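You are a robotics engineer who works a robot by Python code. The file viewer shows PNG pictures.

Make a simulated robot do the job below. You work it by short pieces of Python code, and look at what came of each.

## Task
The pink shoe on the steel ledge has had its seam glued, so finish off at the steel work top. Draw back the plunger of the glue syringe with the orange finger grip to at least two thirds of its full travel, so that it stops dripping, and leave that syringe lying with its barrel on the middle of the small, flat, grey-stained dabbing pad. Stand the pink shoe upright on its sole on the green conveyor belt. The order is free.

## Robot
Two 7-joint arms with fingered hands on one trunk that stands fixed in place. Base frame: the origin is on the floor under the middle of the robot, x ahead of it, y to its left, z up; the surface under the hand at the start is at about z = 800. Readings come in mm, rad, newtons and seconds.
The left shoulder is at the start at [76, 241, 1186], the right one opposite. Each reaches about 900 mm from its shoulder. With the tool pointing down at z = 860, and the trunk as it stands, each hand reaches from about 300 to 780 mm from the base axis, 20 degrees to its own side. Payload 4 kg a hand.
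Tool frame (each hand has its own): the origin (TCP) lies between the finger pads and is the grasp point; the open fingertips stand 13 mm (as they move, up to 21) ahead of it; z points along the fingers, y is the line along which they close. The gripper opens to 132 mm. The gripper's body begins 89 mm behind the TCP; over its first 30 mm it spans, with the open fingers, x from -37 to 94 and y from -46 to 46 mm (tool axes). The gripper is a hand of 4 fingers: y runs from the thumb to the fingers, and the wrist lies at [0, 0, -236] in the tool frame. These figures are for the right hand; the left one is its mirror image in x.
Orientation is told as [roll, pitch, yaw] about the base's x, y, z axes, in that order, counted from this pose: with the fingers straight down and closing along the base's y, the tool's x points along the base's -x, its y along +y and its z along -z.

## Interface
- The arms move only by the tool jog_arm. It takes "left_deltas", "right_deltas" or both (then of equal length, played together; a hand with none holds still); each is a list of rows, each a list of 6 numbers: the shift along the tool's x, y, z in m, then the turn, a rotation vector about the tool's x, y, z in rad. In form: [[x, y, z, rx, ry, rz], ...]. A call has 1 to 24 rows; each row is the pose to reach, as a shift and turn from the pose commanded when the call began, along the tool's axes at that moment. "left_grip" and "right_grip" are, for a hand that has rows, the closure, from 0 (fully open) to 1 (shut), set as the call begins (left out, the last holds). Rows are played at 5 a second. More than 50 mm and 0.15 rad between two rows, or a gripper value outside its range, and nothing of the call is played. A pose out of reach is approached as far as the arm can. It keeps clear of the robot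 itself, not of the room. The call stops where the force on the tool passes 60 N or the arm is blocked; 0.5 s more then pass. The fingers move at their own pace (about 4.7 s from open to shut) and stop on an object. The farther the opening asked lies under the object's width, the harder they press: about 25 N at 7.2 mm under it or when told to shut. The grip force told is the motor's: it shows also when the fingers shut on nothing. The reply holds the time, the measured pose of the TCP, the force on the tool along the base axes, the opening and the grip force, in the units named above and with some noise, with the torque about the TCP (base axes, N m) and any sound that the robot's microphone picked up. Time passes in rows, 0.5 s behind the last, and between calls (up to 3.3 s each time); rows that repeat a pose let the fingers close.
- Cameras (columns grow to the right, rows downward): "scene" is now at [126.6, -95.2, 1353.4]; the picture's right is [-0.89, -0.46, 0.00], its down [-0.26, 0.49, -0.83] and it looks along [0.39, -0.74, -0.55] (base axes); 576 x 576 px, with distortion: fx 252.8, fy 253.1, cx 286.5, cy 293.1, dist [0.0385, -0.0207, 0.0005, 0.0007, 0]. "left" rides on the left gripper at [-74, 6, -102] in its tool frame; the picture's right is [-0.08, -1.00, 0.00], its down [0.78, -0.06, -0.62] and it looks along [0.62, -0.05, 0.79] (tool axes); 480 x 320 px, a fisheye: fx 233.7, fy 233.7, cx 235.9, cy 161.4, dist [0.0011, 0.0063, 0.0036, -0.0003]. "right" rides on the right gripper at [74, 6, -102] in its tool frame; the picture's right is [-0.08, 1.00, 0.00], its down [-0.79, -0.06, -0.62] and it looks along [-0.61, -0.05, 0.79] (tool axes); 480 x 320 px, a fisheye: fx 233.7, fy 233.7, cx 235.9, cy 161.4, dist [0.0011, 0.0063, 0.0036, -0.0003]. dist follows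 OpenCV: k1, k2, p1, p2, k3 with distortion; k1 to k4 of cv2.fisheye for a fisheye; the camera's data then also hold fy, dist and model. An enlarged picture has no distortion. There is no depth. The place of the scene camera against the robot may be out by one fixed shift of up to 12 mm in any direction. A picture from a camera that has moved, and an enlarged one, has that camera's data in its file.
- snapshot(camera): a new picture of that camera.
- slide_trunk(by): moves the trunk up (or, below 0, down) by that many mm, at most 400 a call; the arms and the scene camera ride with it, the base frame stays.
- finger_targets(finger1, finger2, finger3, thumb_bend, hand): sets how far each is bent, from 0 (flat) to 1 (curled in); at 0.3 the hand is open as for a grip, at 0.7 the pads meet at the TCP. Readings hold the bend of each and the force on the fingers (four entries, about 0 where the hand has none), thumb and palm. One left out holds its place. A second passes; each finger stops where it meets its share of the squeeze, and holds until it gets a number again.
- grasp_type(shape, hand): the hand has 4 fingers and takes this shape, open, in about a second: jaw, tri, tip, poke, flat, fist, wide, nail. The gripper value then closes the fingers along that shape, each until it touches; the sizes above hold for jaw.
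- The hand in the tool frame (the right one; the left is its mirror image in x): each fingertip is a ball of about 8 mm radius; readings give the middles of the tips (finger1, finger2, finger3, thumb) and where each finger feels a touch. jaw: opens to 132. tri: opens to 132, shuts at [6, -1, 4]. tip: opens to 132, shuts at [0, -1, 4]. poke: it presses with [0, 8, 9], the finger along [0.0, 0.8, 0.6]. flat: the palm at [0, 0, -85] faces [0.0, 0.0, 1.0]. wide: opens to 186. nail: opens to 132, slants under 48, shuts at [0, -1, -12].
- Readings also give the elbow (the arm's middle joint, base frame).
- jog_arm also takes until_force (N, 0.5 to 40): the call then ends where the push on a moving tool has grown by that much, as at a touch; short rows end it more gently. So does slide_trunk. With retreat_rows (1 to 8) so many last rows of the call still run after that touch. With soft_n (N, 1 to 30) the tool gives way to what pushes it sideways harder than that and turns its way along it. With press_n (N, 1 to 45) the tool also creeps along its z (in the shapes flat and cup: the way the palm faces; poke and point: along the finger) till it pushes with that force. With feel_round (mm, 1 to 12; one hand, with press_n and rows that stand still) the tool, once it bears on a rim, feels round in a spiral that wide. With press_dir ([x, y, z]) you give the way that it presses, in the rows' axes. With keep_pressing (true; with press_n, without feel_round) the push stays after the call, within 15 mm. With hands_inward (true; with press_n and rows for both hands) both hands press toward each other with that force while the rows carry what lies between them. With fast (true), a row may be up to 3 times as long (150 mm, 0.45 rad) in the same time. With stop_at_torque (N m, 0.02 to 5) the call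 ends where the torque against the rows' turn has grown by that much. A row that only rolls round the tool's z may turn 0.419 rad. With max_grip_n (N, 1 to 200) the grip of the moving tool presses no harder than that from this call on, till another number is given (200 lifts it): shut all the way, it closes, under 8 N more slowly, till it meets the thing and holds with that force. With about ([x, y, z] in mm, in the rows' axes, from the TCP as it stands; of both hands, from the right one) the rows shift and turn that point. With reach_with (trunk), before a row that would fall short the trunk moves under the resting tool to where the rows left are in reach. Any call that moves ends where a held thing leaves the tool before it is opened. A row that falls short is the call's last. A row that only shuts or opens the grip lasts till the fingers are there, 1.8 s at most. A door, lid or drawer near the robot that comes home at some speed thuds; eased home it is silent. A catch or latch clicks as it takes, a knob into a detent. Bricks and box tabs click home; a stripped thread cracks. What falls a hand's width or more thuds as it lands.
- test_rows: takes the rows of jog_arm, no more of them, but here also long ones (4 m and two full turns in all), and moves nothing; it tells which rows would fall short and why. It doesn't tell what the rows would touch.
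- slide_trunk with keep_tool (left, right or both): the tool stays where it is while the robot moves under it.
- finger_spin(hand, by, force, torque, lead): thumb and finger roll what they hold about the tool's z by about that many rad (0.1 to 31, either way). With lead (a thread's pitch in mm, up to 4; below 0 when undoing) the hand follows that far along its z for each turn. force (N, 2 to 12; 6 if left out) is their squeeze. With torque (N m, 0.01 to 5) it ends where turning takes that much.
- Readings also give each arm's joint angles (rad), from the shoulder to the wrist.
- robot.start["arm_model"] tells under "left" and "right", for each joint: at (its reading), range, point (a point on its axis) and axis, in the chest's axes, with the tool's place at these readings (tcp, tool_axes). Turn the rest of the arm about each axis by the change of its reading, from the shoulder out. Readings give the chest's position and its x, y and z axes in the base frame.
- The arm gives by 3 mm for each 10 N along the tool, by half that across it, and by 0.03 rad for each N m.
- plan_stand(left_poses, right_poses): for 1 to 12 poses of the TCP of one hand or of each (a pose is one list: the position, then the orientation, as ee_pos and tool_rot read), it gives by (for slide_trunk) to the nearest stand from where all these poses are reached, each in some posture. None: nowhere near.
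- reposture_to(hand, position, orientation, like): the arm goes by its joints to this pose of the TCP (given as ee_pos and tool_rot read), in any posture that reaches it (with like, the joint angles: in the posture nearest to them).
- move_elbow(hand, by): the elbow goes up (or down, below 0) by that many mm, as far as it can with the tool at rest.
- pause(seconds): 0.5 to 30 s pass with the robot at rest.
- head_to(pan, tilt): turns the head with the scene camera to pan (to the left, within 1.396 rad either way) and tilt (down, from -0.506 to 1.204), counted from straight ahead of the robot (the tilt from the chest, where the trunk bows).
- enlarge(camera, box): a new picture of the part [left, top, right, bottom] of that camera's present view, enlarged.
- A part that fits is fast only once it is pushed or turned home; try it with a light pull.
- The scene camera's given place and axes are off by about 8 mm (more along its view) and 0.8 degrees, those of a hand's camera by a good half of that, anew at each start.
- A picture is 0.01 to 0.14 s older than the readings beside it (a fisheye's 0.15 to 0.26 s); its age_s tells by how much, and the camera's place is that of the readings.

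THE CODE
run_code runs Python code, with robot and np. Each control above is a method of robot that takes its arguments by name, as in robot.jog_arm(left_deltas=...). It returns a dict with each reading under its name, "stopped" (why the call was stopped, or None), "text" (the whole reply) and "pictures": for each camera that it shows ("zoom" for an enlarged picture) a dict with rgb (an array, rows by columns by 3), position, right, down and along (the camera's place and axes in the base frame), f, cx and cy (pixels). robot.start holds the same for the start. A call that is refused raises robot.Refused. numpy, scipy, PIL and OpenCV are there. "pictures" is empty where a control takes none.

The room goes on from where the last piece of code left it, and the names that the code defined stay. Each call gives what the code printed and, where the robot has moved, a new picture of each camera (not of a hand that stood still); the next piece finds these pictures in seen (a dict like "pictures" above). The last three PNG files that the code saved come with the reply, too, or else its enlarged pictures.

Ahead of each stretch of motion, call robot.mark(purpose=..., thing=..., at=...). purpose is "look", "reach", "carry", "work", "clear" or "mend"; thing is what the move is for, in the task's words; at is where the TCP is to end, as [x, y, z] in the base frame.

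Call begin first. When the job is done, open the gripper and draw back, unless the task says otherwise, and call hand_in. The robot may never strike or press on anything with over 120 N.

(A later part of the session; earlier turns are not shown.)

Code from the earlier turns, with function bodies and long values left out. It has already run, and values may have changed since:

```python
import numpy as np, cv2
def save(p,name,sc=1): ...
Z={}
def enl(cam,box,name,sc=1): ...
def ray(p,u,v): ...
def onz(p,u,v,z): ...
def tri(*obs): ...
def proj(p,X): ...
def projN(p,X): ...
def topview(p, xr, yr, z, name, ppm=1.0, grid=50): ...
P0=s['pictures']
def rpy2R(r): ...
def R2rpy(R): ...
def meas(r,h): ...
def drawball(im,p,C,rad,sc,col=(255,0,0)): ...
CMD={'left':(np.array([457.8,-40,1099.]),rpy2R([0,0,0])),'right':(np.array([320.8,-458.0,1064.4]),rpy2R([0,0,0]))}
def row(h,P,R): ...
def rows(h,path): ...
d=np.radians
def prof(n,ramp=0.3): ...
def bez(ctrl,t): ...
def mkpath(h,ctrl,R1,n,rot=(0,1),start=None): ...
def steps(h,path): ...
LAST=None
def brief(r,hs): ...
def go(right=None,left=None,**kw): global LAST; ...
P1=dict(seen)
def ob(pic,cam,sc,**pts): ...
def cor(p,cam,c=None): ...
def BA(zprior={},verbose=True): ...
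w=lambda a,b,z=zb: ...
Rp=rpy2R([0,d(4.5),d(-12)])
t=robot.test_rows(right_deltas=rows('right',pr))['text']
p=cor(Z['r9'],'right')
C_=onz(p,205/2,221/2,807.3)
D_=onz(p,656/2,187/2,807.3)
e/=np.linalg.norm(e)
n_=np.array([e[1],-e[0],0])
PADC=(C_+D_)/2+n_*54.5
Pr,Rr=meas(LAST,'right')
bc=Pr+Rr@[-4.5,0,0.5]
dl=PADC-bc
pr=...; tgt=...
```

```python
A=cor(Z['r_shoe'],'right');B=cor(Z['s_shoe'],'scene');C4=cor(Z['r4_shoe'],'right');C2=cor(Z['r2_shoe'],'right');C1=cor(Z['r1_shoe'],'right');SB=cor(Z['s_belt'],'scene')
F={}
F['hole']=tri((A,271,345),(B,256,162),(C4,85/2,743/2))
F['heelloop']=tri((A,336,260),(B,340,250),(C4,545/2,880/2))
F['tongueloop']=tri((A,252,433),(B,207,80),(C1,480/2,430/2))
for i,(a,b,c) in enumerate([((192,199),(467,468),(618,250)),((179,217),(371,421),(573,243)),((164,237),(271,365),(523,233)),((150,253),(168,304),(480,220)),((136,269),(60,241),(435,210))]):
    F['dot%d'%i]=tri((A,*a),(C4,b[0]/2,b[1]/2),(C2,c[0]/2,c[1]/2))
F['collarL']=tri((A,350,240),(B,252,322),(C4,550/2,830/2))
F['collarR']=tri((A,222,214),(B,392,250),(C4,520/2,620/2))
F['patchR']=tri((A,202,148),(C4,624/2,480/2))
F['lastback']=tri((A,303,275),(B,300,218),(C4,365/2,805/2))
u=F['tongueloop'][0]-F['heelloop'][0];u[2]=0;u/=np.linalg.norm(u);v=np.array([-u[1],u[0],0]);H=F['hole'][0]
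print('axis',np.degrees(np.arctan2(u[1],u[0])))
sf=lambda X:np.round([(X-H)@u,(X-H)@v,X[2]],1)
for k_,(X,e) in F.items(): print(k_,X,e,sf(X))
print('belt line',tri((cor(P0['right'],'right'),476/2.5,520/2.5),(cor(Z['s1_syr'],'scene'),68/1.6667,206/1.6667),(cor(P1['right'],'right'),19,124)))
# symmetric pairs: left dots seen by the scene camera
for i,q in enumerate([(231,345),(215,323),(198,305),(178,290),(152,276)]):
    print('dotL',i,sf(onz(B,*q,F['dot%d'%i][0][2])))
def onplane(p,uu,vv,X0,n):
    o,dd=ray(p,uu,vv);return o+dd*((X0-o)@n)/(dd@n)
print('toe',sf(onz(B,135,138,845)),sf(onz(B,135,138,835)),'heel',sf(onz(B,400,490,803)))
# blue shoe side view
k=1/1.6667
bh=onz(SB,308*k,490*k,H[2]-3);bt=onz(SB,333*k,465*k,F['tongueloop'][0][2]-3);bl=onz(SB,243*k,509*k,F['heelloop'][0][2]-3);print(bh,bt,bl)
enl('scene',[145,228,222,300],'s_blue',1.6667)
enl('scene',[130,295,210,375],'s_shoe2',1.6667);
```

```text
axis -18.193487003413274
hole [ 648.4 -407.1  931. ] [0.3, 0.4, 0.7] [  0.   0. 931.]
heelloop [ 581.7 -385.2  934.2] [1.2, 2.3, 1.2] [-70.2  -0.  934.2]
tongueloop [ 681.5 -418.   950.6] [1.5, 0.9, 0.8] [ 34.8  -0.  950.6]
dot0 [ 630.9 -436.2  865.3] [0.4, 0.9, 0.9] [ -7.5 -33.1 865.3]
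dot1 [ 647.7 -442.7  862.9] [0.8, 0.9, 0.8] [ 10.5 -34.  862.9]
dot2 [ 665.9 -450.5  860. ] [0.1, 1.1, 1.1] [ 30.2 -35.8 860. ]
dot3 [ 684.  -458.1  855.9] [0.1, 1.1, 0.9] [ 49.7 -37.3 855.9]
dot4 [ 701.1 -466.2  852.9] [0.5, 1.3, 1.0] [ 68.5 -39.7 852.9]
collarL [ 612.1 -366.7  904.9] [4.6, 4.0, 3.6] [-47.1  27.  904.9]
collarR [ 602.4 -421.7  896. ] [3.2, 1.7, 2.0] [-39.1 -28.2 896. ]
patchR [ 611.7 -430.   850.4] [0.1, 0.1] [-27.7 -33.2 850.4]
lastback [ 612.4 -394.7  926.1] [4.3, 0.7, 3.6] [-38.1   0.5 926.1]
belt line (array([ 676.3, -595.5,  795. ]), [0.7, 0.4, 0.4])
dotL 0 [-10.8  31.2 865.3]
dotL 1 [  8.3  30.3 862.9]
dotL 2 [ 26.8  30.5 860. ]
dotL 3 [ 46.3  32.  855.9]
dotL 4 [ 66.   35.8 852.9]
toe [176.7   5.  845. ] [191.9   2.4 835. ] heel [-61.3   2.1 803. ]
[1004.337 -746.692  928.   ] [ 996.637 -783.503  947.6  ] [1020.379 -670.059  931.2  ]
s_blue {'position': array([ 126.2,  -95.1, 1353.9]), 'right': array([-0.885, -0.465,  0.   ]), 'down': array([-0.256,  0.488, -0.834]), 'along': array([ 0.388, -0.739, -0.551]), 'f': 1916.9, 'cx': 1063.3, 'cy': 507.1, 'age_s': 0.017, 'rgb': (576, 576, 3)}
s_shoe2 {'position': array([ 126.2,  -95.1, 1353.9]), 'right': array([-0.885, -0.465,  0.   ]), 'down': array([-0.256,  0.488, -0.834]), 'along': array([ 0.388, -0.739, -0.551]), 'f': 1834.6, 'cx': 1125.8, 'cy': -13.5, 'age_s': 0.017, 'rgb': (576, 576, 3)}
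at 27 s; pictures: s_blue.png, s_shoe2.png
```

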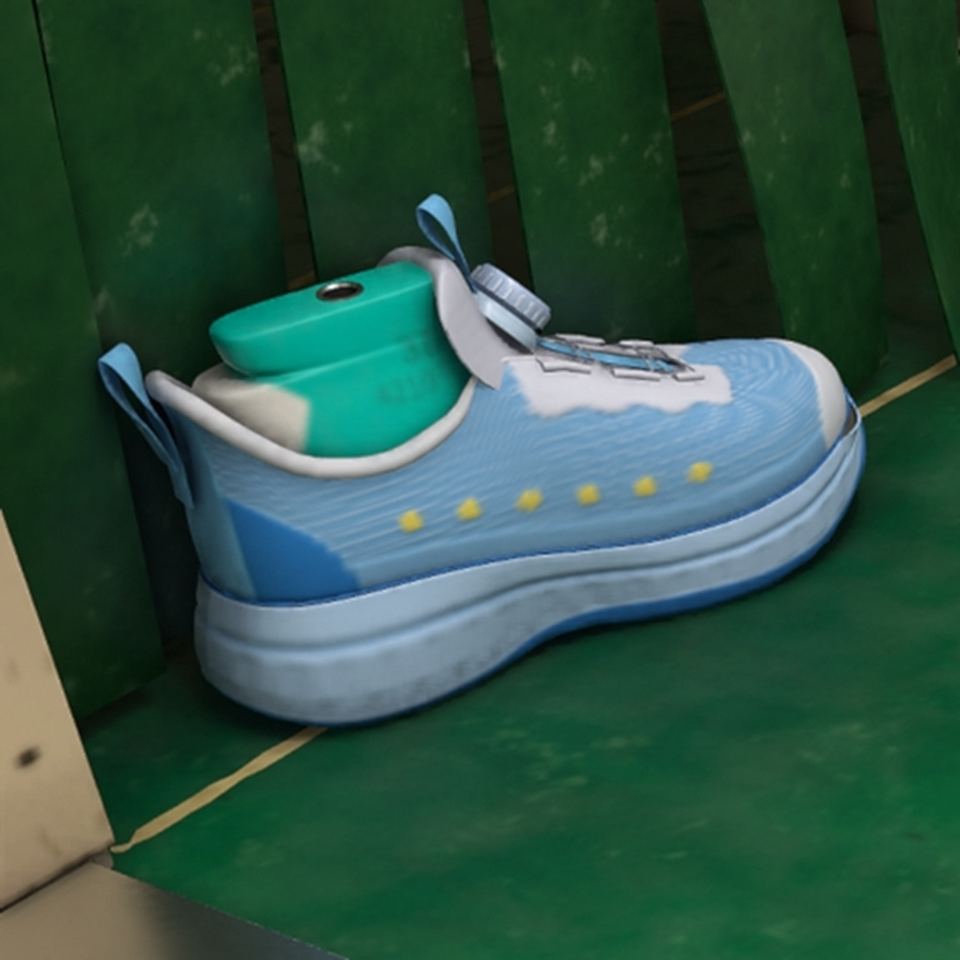

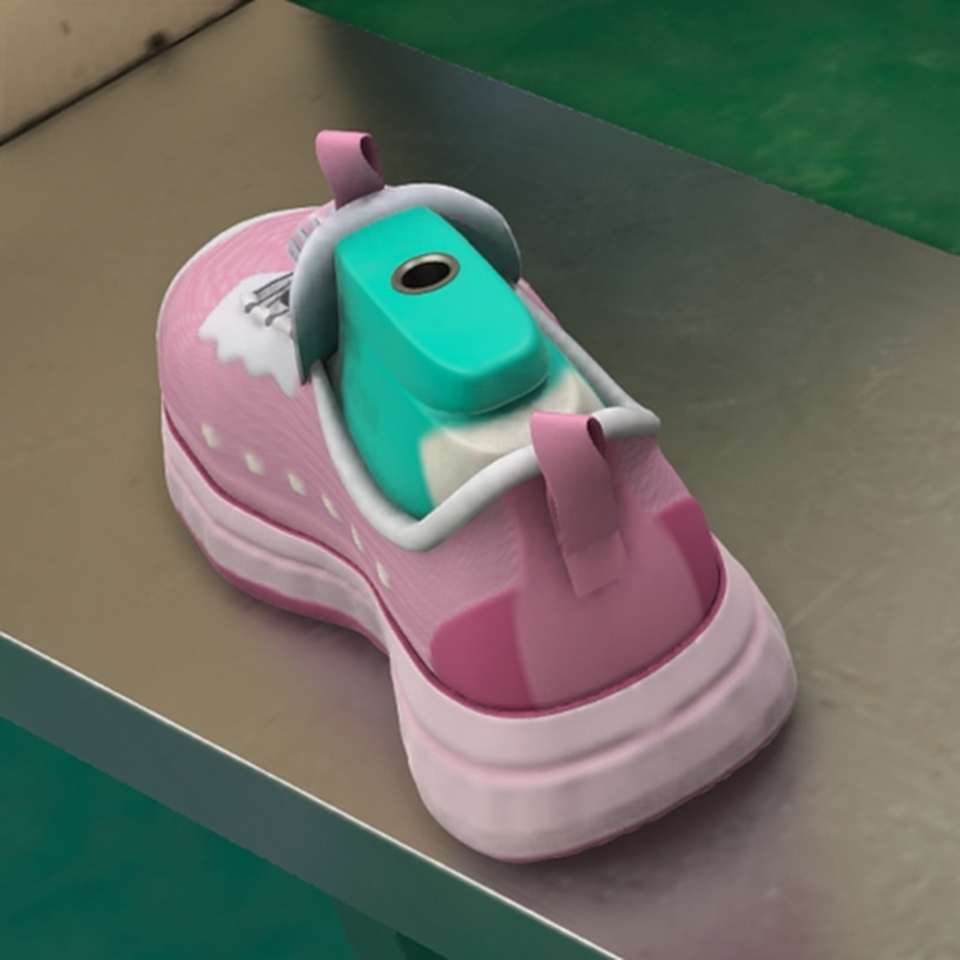

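```python
t=robot.test_rows(right_deltas=[[0,0,0,0,0,0]])['text'];print(t,CMD['right'][0])
CMD['right']=(CMD['right'][0],Rp)
P_=CMD['right'][0];tgt=P_+[25,8,95]
pr=[CMD['right']]*4+mkpath('right',[P_+[0,0,60],tgt],rpy2R([0,d(3),d(-13)]),7)
robot.mark(purpose='clear',thing='glue syringe on the dabbing pad',at=list(tgt))
r=go(right=pr,right_grip=0.55);P11=dict(r['pictures'])
enl('right',[150,0,320,150],'r11',2)
enl('left',[135,100,235,200],'l11',2)
enl('scene',[280,335,360,415],'s11',1.6667);
```

```text
every row is in reach
right fingertips at the last pose, as now bent (base frame): [[194.0, -505.0, 824.0], [217.0, -510.0, 821.0], [239.0, -516.0, 819.0], [211.0, -537.0, 823.0]] [ 213.3 -523.7  827.2]
t 30.8 stopped None
  right ee_pos [237.8, -515.7, 920.8]
  right tool_rot [0.003, 0.052, -0.227]
  right force [0.7, -0.2, 0.1]
  right ft_torque [-0.01, 0.01, 0.01]
  right width 59.1
  right finger_force 0.1
  right bend [0.52, 0.52, 0.52, 0.52]
  right finger forces [0.0, 0.0, 0.0, 0.0, 0.0, 0.0]
  right fingertips [[22.9, 37.4, 5.5], [0.2, 37.4, 5.0], [-23.0, 37.0, 5.9], [0.1, -38.7, 4.0]]
  right joint angles [2.391, 0.169, -1.077, 2.288, -1.957, 0.679, -0.265]
  right elbow [336.0, -323.4, 1396.2]
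  * right joints allow a turn about the tool's z of [3.316, -3.491]
r11 {'position': array([ 172.6, -495.1, 1027.9]), 'right': array([ 0.298,  0.955, -0.001]), 'down': array([ 0.782, -0.243,  0.573]), 'along': array([ 0.547, -0.172, -0.819]), 'f': 522.9, 'cx': 242.7, 'cy': 480.7, 'age_s': 0.157, 'rgb': (480, 480, 3)}
l11 {'position': array([407.9, -89.3, 932.3]), 'right': array([0.07 , 0.018, 0.997]), 'down': array([-0.917,  0.396,  0.057]), 'along': array([-0.394, -0.918,  0.044]), 'f': 1025.0, 'cx': 483.7, 'cy': 295.9, 'age_s': 0.228, 'rgb': (480, 480, 3)}
s11 {'position': array([ 126.3,  -95.1, 1353.9]), 'right': array([-0.885, -0.465,  0.   ]), 'down': array([-0.256,  0.488, -0.834]), 'along': array([ 0.388, -0.739, -0.551]), 'f': 1828.2, 'cx': 47.2, 'cy': -299.1, 'age_s': 0.042, 'rgb': (576, 576, 3)}
at 31 s; pictures: scene, right, r11.png, l11.png, s11.png
```

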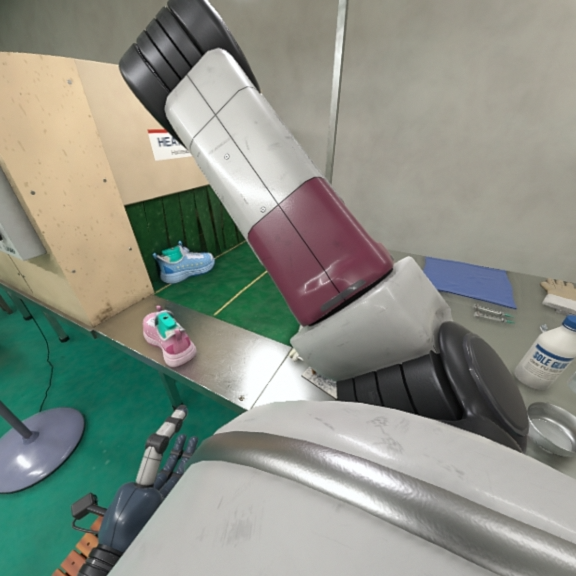

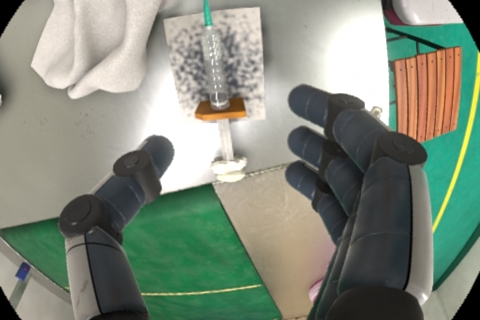

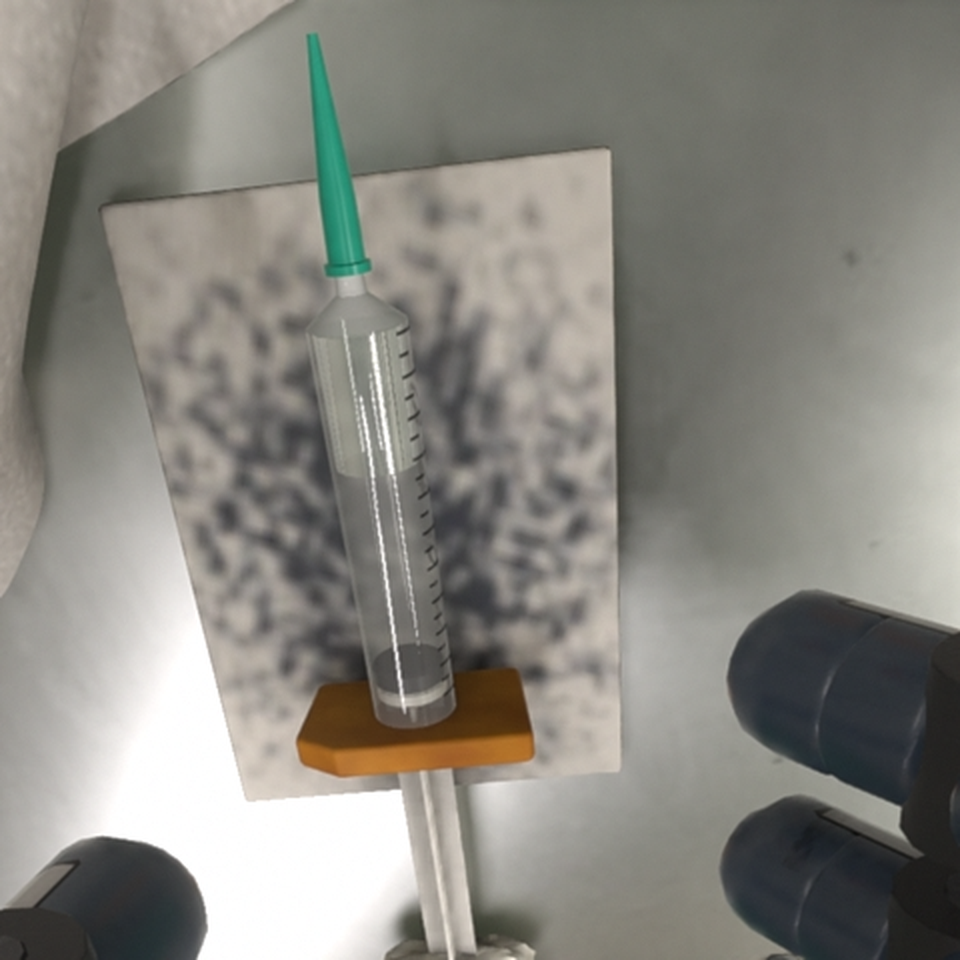

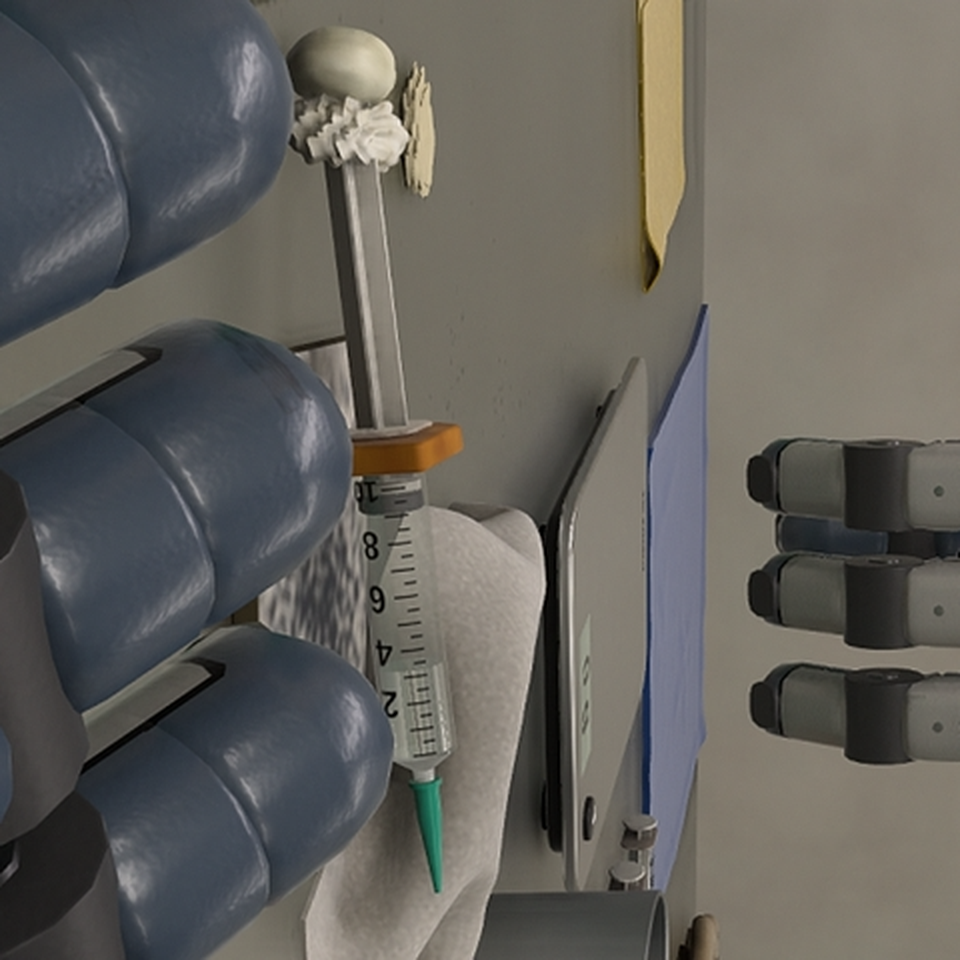

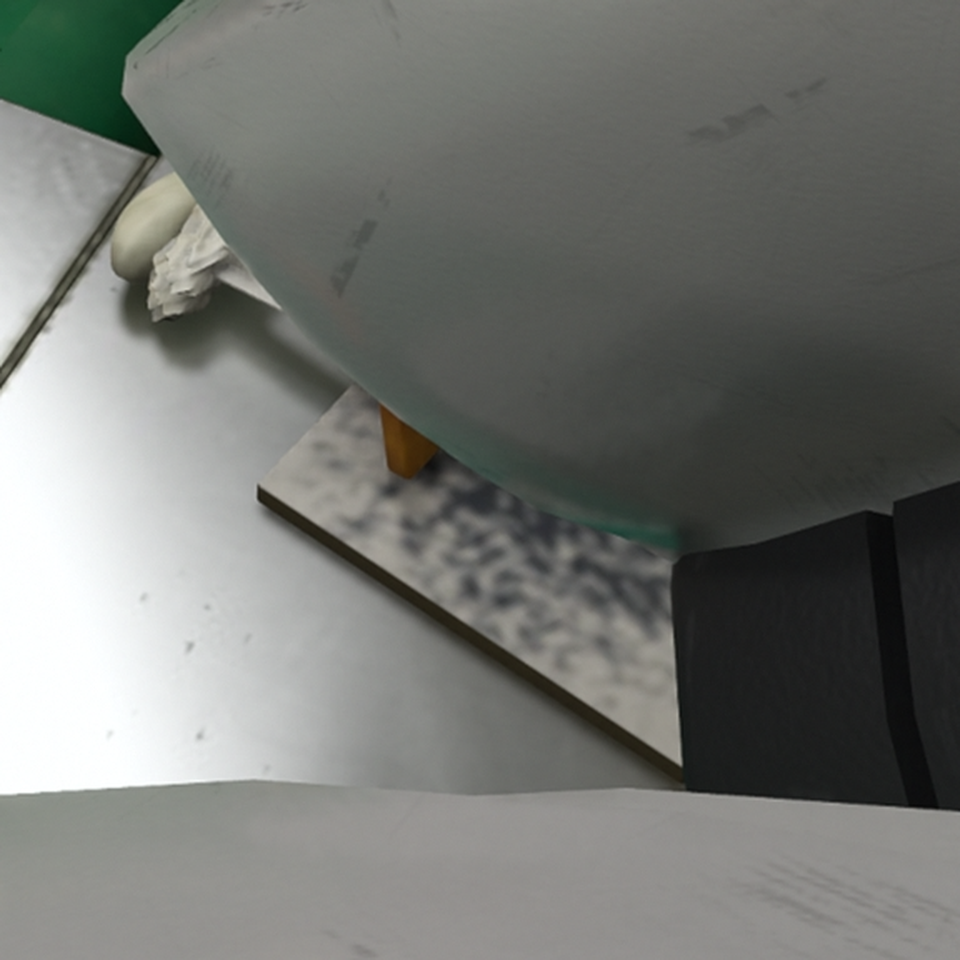

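```python
Rs=rpy2R([0,d(-5),d(-18.5)])
G=H+u*22+v*(-1.5);G[2]=868
pre=G-Rs[:,2]*85
pr=mkpath('right',[[400,-460,1010],pre+[-45,12,65],pre],Rs,14)
t=robot.test_rows(right_deltas=rows('right',pr+[(G,Rs),(G+[0,0,50],Rs),(np.array([535,-705,910]),Rs),(np.array([535,-705,860]),Rs)]))['text'];print(steps('right',pr),t)
print(np.array([q[0] for q in pr]).round())
if 'every row is in reach' in t:
    robot.mark(purpose='reach',thing='pink shoe',at=list(pre))
    r=go(right=pr,right_grip=0.2);P12=dict(r['pictures'])
    enl('right',[100,20,400,300],'r12',2)
    enl('scene',[115,255,235,375],'s12',1.6667)
```

```text
(np.float64(42.1), 0.015) every row is in reach
right fingertips at the last pose, as now bent (base frame): [[526.0, -663.0, 853.0], [548.0, -669.0, 855.0], [570.0, -677.0, 857.0], [524.0, -742.0, 855.0]]
[[ 245. -513.  926.]
 [ 264. -507.  935.]
 [ 293. -497.  948.]
 [ 330. -486.  962.]
 [ 368. -474.  974.]
 [ 408. -462.  983.]
 [ 448. -451.  990.]
 [ 488. -440.  994.]
 [ 529. -430.  996.]
 [ 570. -422.  993.]
 [ 609. -415.  985.]
 [ 640. -412.  972.]
 [ 657. -412.  959.]
 [ 662. -413.  953.]]
t 34.0 stopped None
  right ee_pos [661.8, -412.4, 952.7]
  right tool_rot [0.002, -0.085, -0.323]
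  right force [-0.4, -0.2, 0.4]
  right ft_torque [0.01, -0.01, 0.0]
  right width 103.9
  right finger_force 0.2
  right bend [0.38, 0.38, 0.38, 0.39]
  right finger forces [0.1, 0.1, 0.0, 0.0, 0.1, 0.1]
  right fingertips [[22.5, 61.0, 4.6], [0.5, 61.2, 4.8], [-23.6, 60.0, 4.4], [-0.9, -62.5, 4.1]]
  right joint angles [1.981, -0.164, -0.972, 1.129, -2.065, 1.169, 1.096]
  right elbow [406.8, -209.1, 1275.7]
  * right joints allow a turn about the tool's z of [1.92, -4.363]
r12 {'position': array([ 585.6, -380.3, 1047.5]), 'right': array([0.389, 0.921, 0.008]), 'down': array([ 0.672, -0.29 ,  0.682]), 'along': array([ 0.63 , -0.26 , -0.732]), 'f': 272.6, 'cx': 208.5, 'cy': 242.9, 'age_s': 0.166, 'rgb': (480, 480, 3)}
s12 {'position': array([ 126.4,  -95.3, 1353.7]), 'right': array([-0.885, -0.465, -0.   ]), 'down': array([-0.256,  0.488, -0.834]), 'along': array([ 0.388, -0.739, -0.552]), 'f': 1220.2, 'cx': 820.5, 'cy': 183.4, 'age_s': 0.017, 'rgb': (576, 576, 3)}
at 34 s; pictures: scene, right, r12.png, s12.png
```

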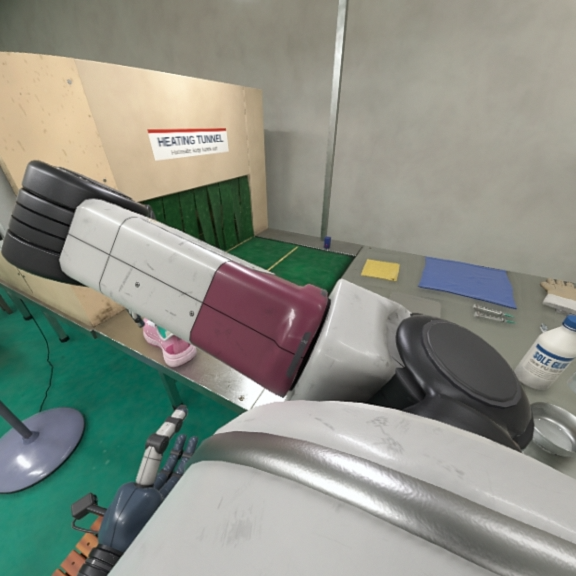

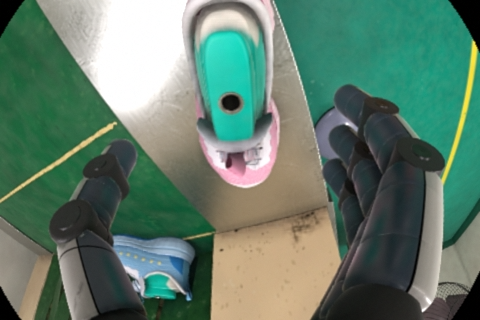

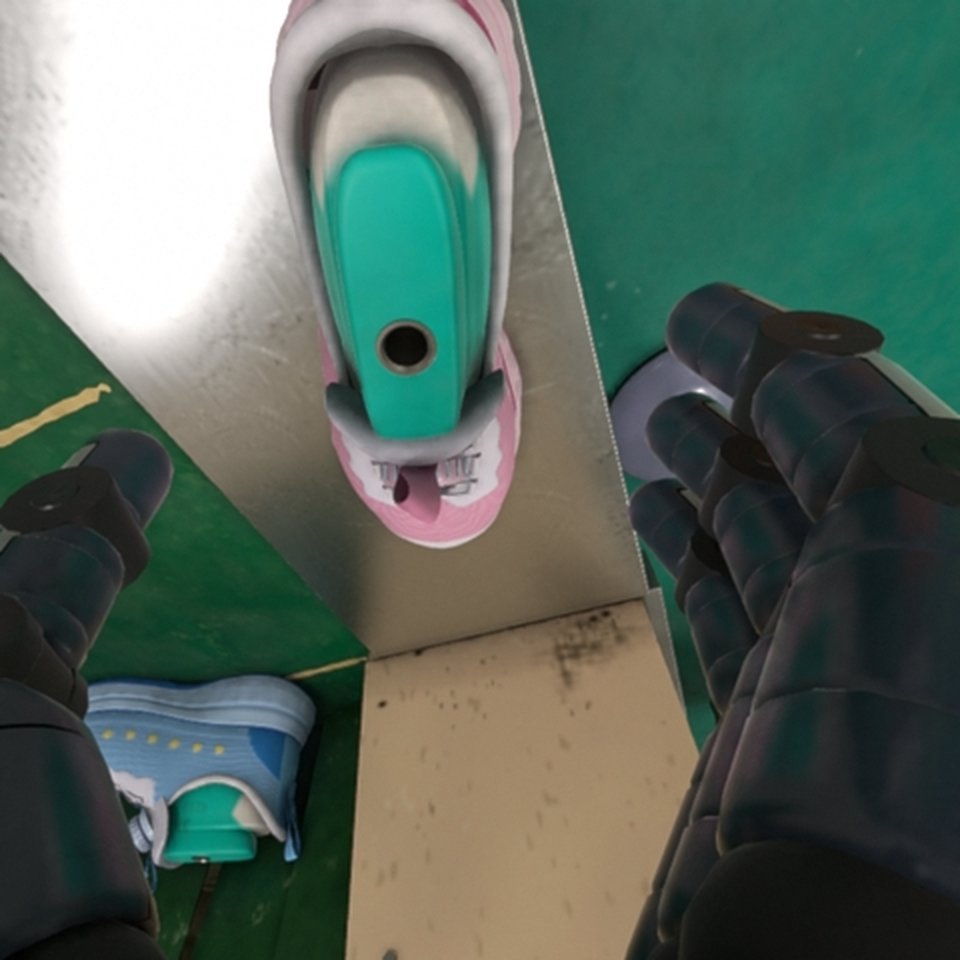

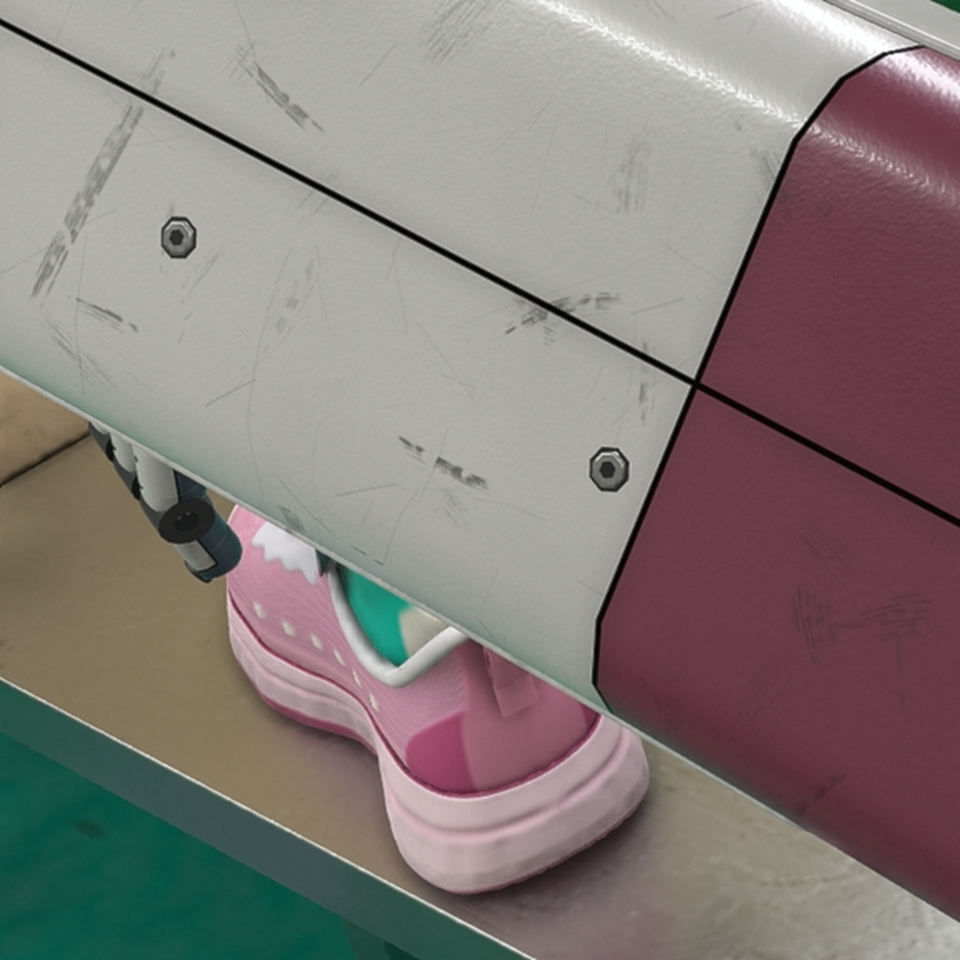

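```python
p=cor(Z['r12'],'right');Pr,Rr=meas(LAST,'right')
h2,e=tri((p,406/2,347/2),(A,271,345),(B,256,162),(C4,85/2,743/2));print(h2,e,(Rr.T@(h2-Pr)).round(1))
print('hole',(Rr.T@(onz(p,406/2,347/2,931)-Pr)).round(1),'toe',(Rr.T@(onz(p,441/2,547/2,845)-Pr)).round(1))
eL=Rr.T@(onz(p,505/2,338/2,850)-Pr);eR=Rr.T@(onz(p,321/2,352/2,850)-Pr);print('sides',eL.round(1),eR.round(1))
if abs(eL[1]+eR[1])/2<6:
    robot.mark(purpose='reach',thing='pink shoe',at=list(G))
    r=go(right=mkpath('right',[G],Rs,8),right_grip=0.3)
    enl('right',[60,0,420,320],'r13',2)
    enl('scene',[115,265,225,375],'s13',1.6667)
```

```text
[ 648.1 -406.8  931. ] [1.0, 0.5, 0.1, 0.9] [16.6  0.9 20.4]
hole [17.5  1.6 20.3] toe [-146.8    4.5  120.6]
sides [-19.4  35.4 104.8] [-19.5 -37.  104.7]
t 35.9 stopped None
  right ee_pos [669.9, -416.2, 869.4]
  right tool_rot [0.003, -0.088, -0.321]
  right force [0.1, -0.2, 0.9]
  right ft_torque [0.0, 0.03, 0.02]
  right width 92.2
  right finger_force 0.1
  right bend [0.42, 0.42, 0.42, 0.43]
  right finger forces [0.0, 0.1, 0.1, 0.1, 0.0, 0.1]
  right fingertips [[23.2, 54.0, 6.6], [1.0, 54.8, 6.2], [-22.9, 54.2, 4.8], [0.1, -55.9, 4.8]]
  right joint angles [1.826, -0.119, -0.939, 1.037, -2.007, 1.068, 1.11]
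  right elbow [413.8, -224.8, 1221.4]
  * right joints allow a turn about the tool's z of [1.92, -4.363]
r13 {'position': array([ 593.7, -383.3,  963.1]), 'right': array([0.39 , 0.921, 0.007]), 'down': array([ 0.672, -0.289,  0.682]), 'along': array([ 0.63 , -0.261, -0.732]), 'f': 196.7, 'cx': 230.7, 'cy': 242.7, 'age_s': 0.162, 'rgb': (480, 480, 3)}
s13 {'position': array([ 126.4,  -95.3, 1353.7]), 'right': array([-0.885, -0.465,  0.   ]), 'down': array([-0.256,  0.488, -0.834]), 'along': array([ 0.388, -0.739, -0.552]), 'f': 1332.2, 'cx': 895.4, 'cy': 147.4, 'age_s': 0.046, 'rgb': (576, 576, 3)}
at 36 s; pictures: scene, right, r13.png, s13.png
```

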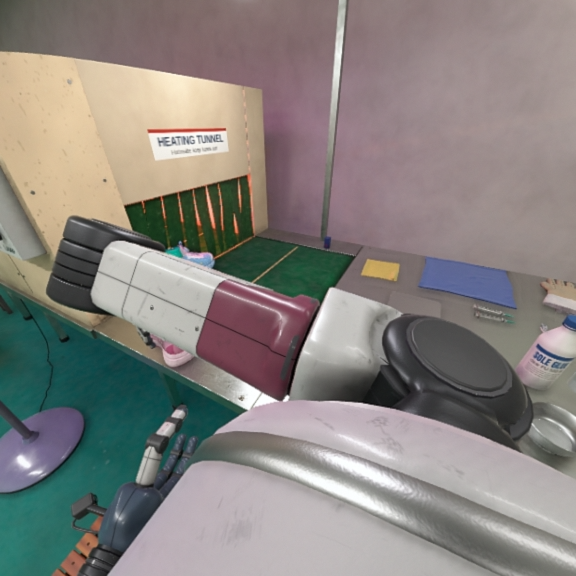

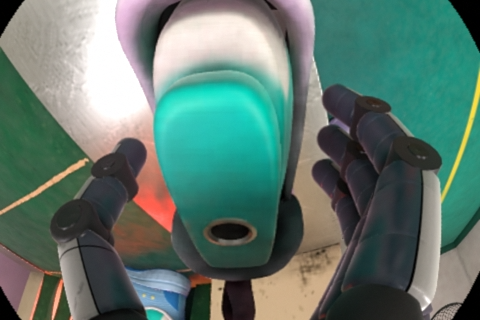

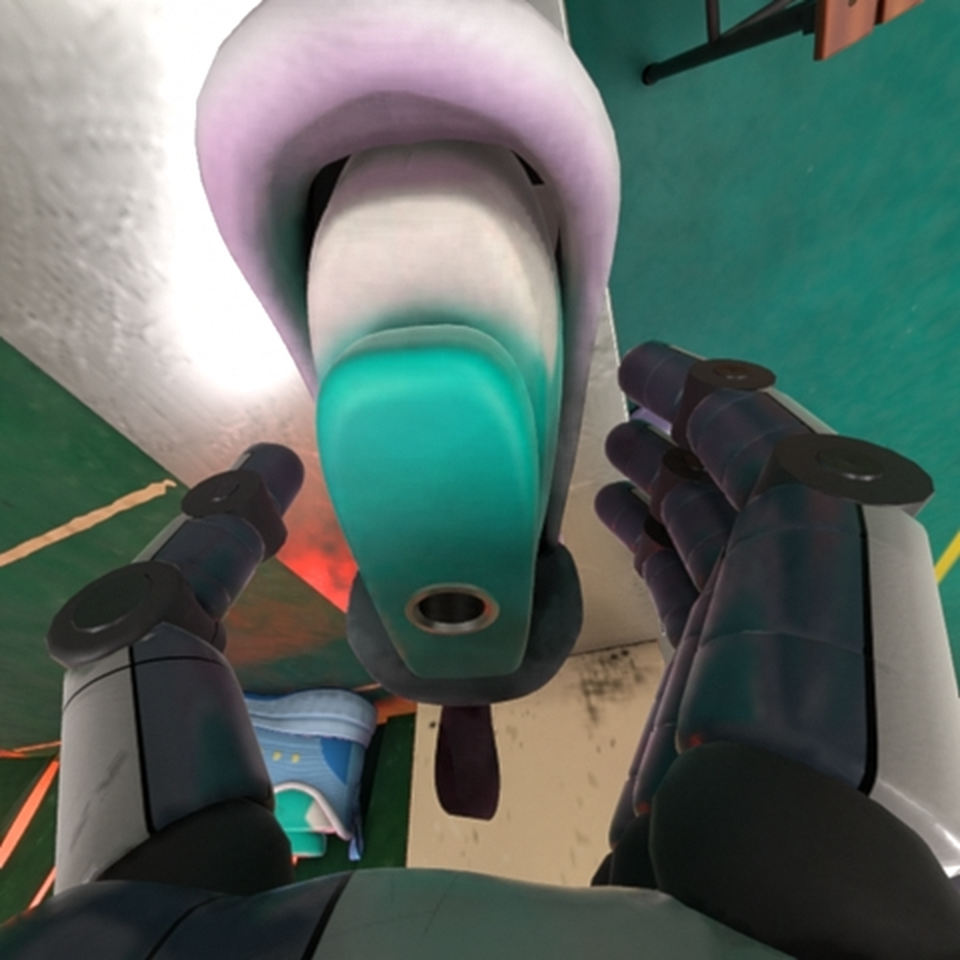

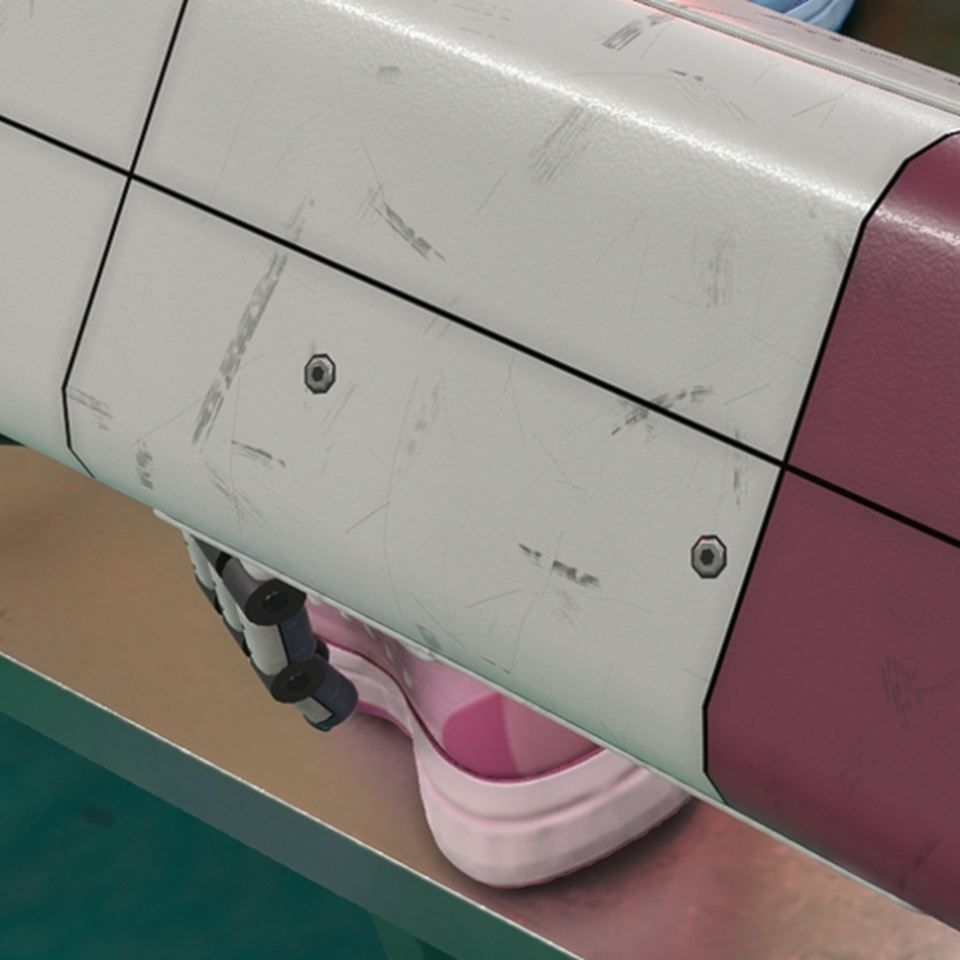

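```python
robot.mark(purpose='reach',thing='pink shoe',at=list(G))
r=go(right=[CMD['right']]*7,right_grip=1.0,max_grip_n=40)
P14=dict(r['pictures']);SG=meas(r,'right')
```

```text
t 39.5 stopped None
  right ee_pos [669.8, -416.1, 869.3]
  right tool_rot [0.002, -0.089, -0.322]
  right force [-0.1, -0.2, -0.5]
  right ft_torque [-0.02, -0.01, -0.03]
  right width 57.7
  right finger_force 24.9
  right bend [0.52, 0.52, 0.52, 0.53]
  right finger forces [8.4, 8.1, 8.2, 0.1, 24.1, 0.1]
  right fingertips [[23.0, 38.7, 4.8], [0.3, 37.3, 5.3], [-23.3, 38.1, 4.9], [-0.6, -38.3, 2.7]]
  right joint angles [1.826, -0.119, -0.939, 1.04, -2.005, 1.068, 1.11]
  right elbow [417.0, -226.2, 1220.9]
  * left_mean force [-0.03, 0.04, 0.0]
  * right_mean force [0.05, 0.48, 0.06]
  * right_touch [[23.5, 32.5, 5.5], [0.4, 31.5, 6.3], [-22.2, 32.9, 5.6], [-0.1, -31.1, 4.9]]
  * right joints allow a turn about the tool's z of [1.92, -4.363]
at 40 s; pictures: scene, right
```

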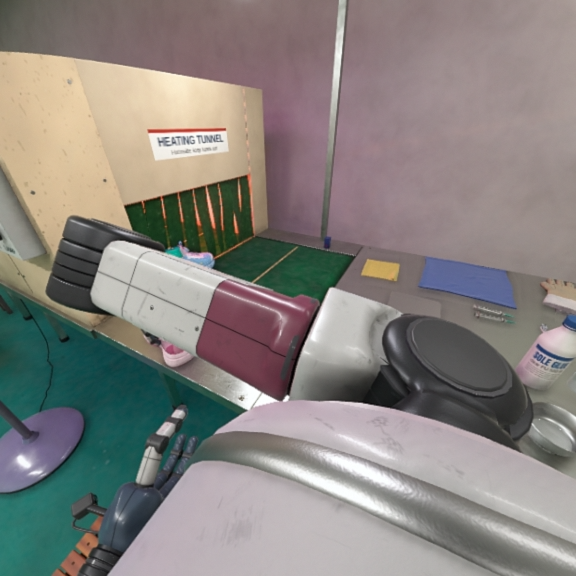

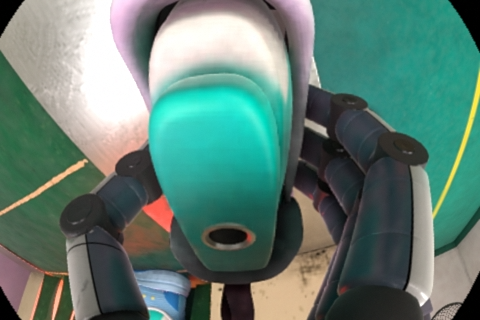

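```python
DEST=np.array([538,-705,861.])
robot.mark(purpose='carry',thing='pink shoe to the green conveyor belt',at=list(DEST))
up=G+[-6,-12,32]
r=go(right=mkpath('right',[G+[0,0,22],up],Rs,5))
enl('scene',[115,285,215,385],'s15',1.6667);
```

```text
t 41.0 stopped None
  right ee_pos [662.4, -428.6, 898.5]
  right tool_rot [0.004, -0.084, -0.321]
  right force [-0.7, 0.9, -6.9]
  right ft_torque [0.02, 0.07, 0.0]
  right width 57.7
  right finger_force 24.8
  right bend [0.52, 0.52, 0.52, 0.53]
  right finger forces [8.4, 7.9, 7.2, 0.0, 23.6, 0.0]
  right fingertips [[22.9, 38.0, 5.4], [0.3, 37.3, 5.3], [-23.3, 38.1, 4.9], [-0.6, -38.3, 2.7]]
  right joint angles [1.881, -0.115, -0.962, 1.077, -2.021, 1.11, 1.077]
  right elbow [414.3, -226.7, 1240.1]
  * right_touch [[24.5, 33.2, 4.6], [-0.6, 31.5, 6.2], [-22.8, 32.6, 6.4], [-0.5, -30.6, 4.9]]
  * right joints allow a turn about the tool's z of [1.92, -4.363]
s15 {'position': array([ 127.1,  -95.6, 1353.5]), 'right': array([-0.885, -0.465,  0.   ]), 'down': array([-0.257,  0.489, -0.834]), 'along': array([ 0.387, -0.738, -0.552]), 'f': 1468.3, 'cx': 986.4, 'cy': 46.9, 'age_s': 0.018, 'rgb': (576, 576, 3)}
at 41 s; pictures: scene, right, s15.png
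```

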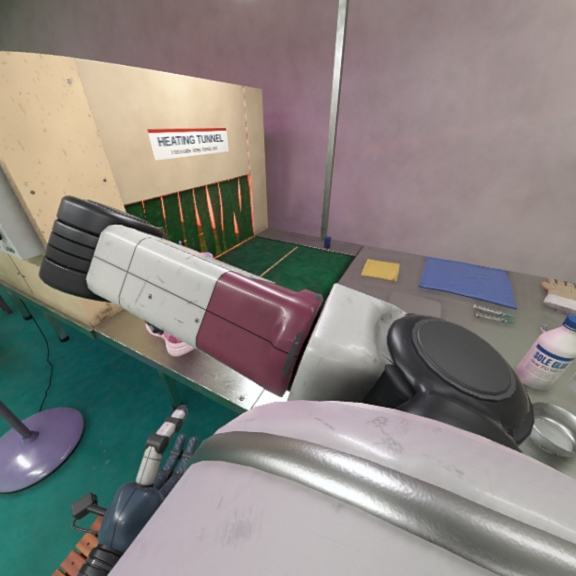

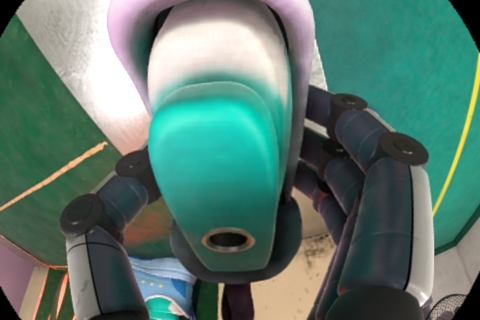

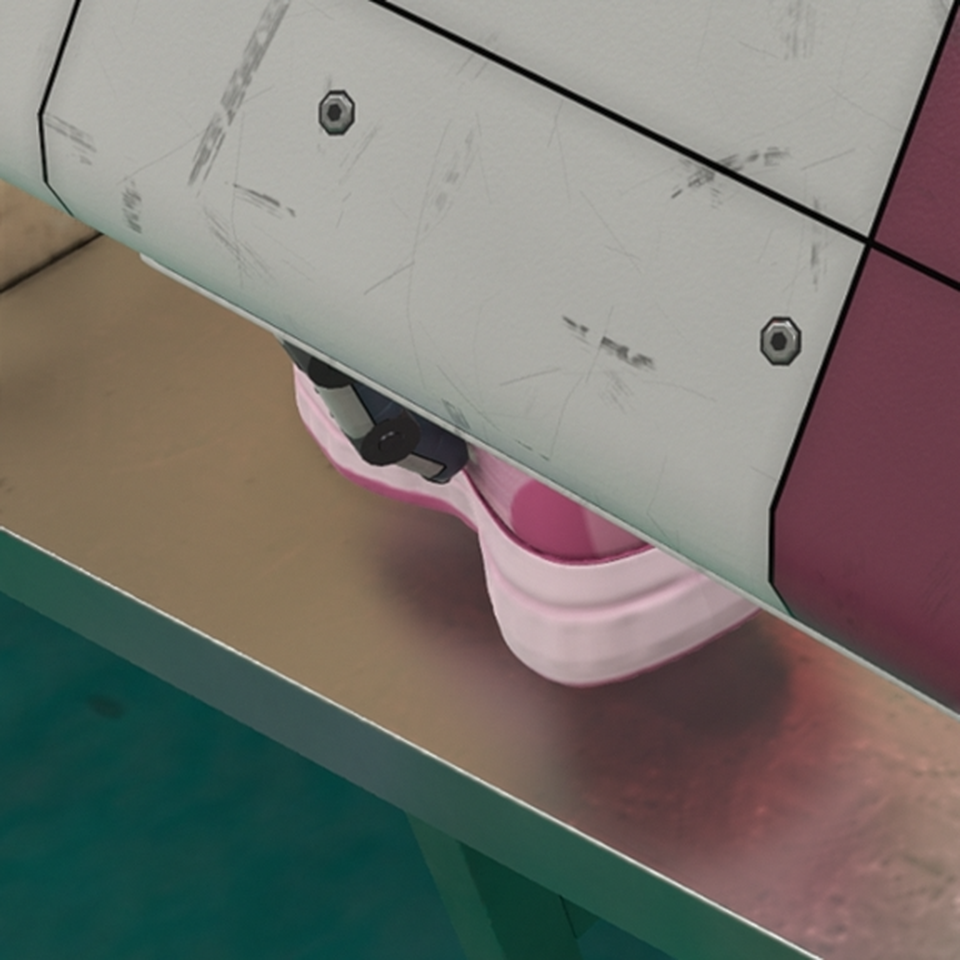

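```python
Rd=rpy2R([0,d(-6),d(-28)])
DEST=np.array([538,-710,861.])
ab=DEST+[0,0,15]
pr=mkpath('right',[[630,-520,925],ab+[10,25,50],ab],Rd,14)
t=robot.test_rows(right_deltas=rows('right',pr+[(DEST-[0,0,6],Rd)]))['text'];print(steps('right',pr),t)
if 'every row is in reach' in t:
    robot.mark(purpose='carry',thing='pink shoe to the green conveyor belt',at=list(DEST))
    r=go(right=pr)
    enl('left',[130,0,270,110],'l16',2)
```

```text
(np.float64(29.3), 0.015) every row is in reach
right fingertips at the last pose, as now bent (base frame): [[537.0, -666.0, 847.0], [557.0, -677.0, 850.0], [577.0, -687.0, 852.0], [521.0, -743.0, 851.0]]
t 44.8 stopped None
  right ee_pos [538.9, -709.2, 875.3]
  right tool_rot [0.002, -0.104, -0.487]
  right force [-0.3, -0.8, -7.4]
  right ft_torque [0.05, 0.09, -0.01]
  right width 57.7
  right finger_force 24.8
  right bend [0.52, 0.52, 0.52, 0.53]
  right finger forces [8.5, 8.1, 7.0, 0.1, 23.6, 0.0]
  right fingertips [[22.9, 38.0, 5.4], [0.3, 37.3, 5.3], [-23.3, 38.1, 4.9], [-0.6, -38.3, 2.7]]
  right joint angles [1.752, 0.518, -1.023, 0.714, -2.012, 1.175, 0.904]
  right elbow [360.6, -433.5, 1190.0]
  * right_touch [[24.1, 32.9, 5.0], [-0.3, 32.2, 6.3], [-23.6, 33.4, 6.2], [0.1, -31.6, 5.2]]
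  * right joints allow a turn about the tool's z of [2.094, -4.014]
l16 {'position': array([408.3, -89.9, 932. ]), 'right': array([0.07 , 0.017, 0.997]), 'down': array([-0.917,  0.396,  0.058]), 'along': array([-0.394, -0.918,  0.044]), 'f': 626.7, 'cx': 369.7, 'cy': 592.5, 'age_s': 0.245, 'rgb': (480, 480, 3)}
at 45 s; pictures: scene, right, l16.png
```

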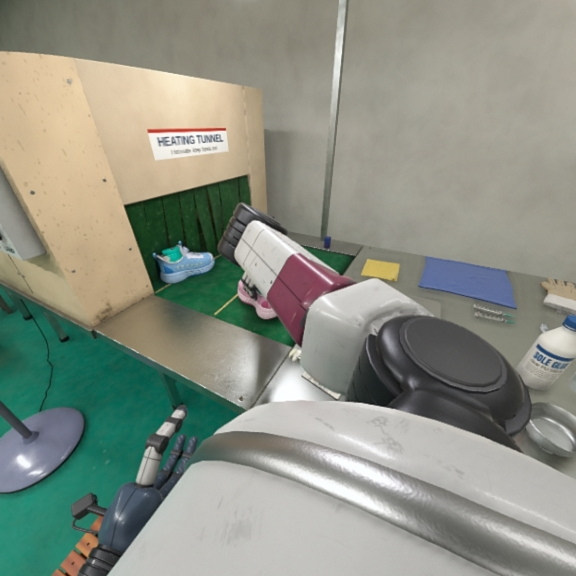

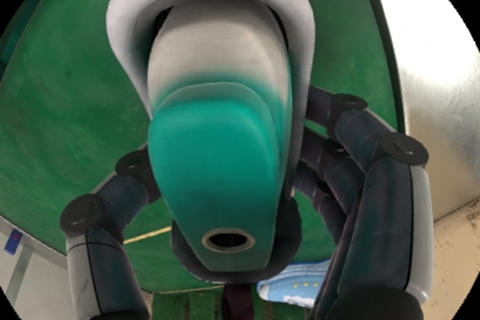

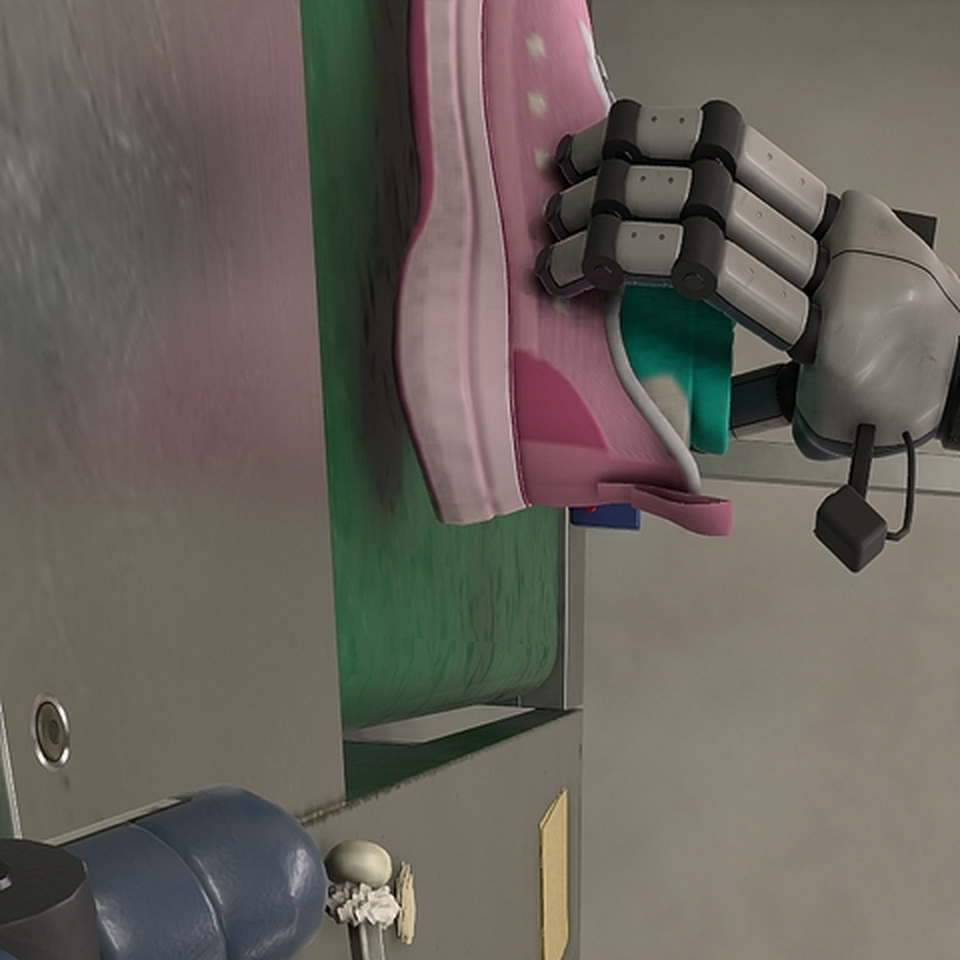

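```python
robot.mark(purpose='carry',thing='pink shoe onto the green conveyor belt',at=list(DEST))
pr=[(np.r_[DEST[:2],z],Rd) for z in [873.5,870.5,868,866,864,862,860,858,856,854]]
r=go(right=pr,until_force=7.0)
enl('left',[130,0,270,110],'l17',2);
```

```text
t 47.3 stopped stopped in row 10 (right hand): the force on the tool changed by as much as was asked; the commanded pose now lies on the row's line, as far along as the tool got
  right ee_pos [538.5, -709.4, 860.4]
  right tool_rot [0.001, -0.108, -0.489]
  right force [-0.3, 0.4, -3.6]
  right ft_torque [0.01, 0.08, -0.03]
  right width 57.7
  right finger_force 24.5
  right bend [0.52, 0.52, 0.52, 0.53]
  right finger forces [8.6, 8.5, 7.4, 0.1, 24.2, 0.0]
  right fingertips [[22.9, 38.0, 5.4], [0.3, 37.3, 5.3], [-23.3, 38.1, 4.9], [-0.6, -38.3, 2.7]]
  right joint angles [1.723, 0.518, -1.009, 0.709, -1.995, 1.154, 0.902]
  right elbow [361.5, -433.3, 1185.5]
  * right_touch [[24.0, 34.0, 5.2], [-0.3, 31.7, 5.8], [-22.8, 33.7, 6.5], [0.3, -31.8, 5.2]]
  * right joints allow a turn about the tool's z of [2.094, -4.014]
  * stopped in row 10 (right hand) the force on the tool changed by as much as was asked; the commanded pose now lies on the row's line, as far along as the tool got
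l17 {'position': array([408. , -89.7, 932.1]), 'right': array([0.07 , 0.017, 0.997]), 'down': array([-0.917,  0.396,  0.058]), 'along': array([-0.394, -0.918,  0.044]), 'f': 626.7, 'cx': 369.7, 'cy': 592.5, 'age_s': 0.236, 'rgb': (480, 480, 3)}
at 47 s; pictures: scene, right, l17.png
```

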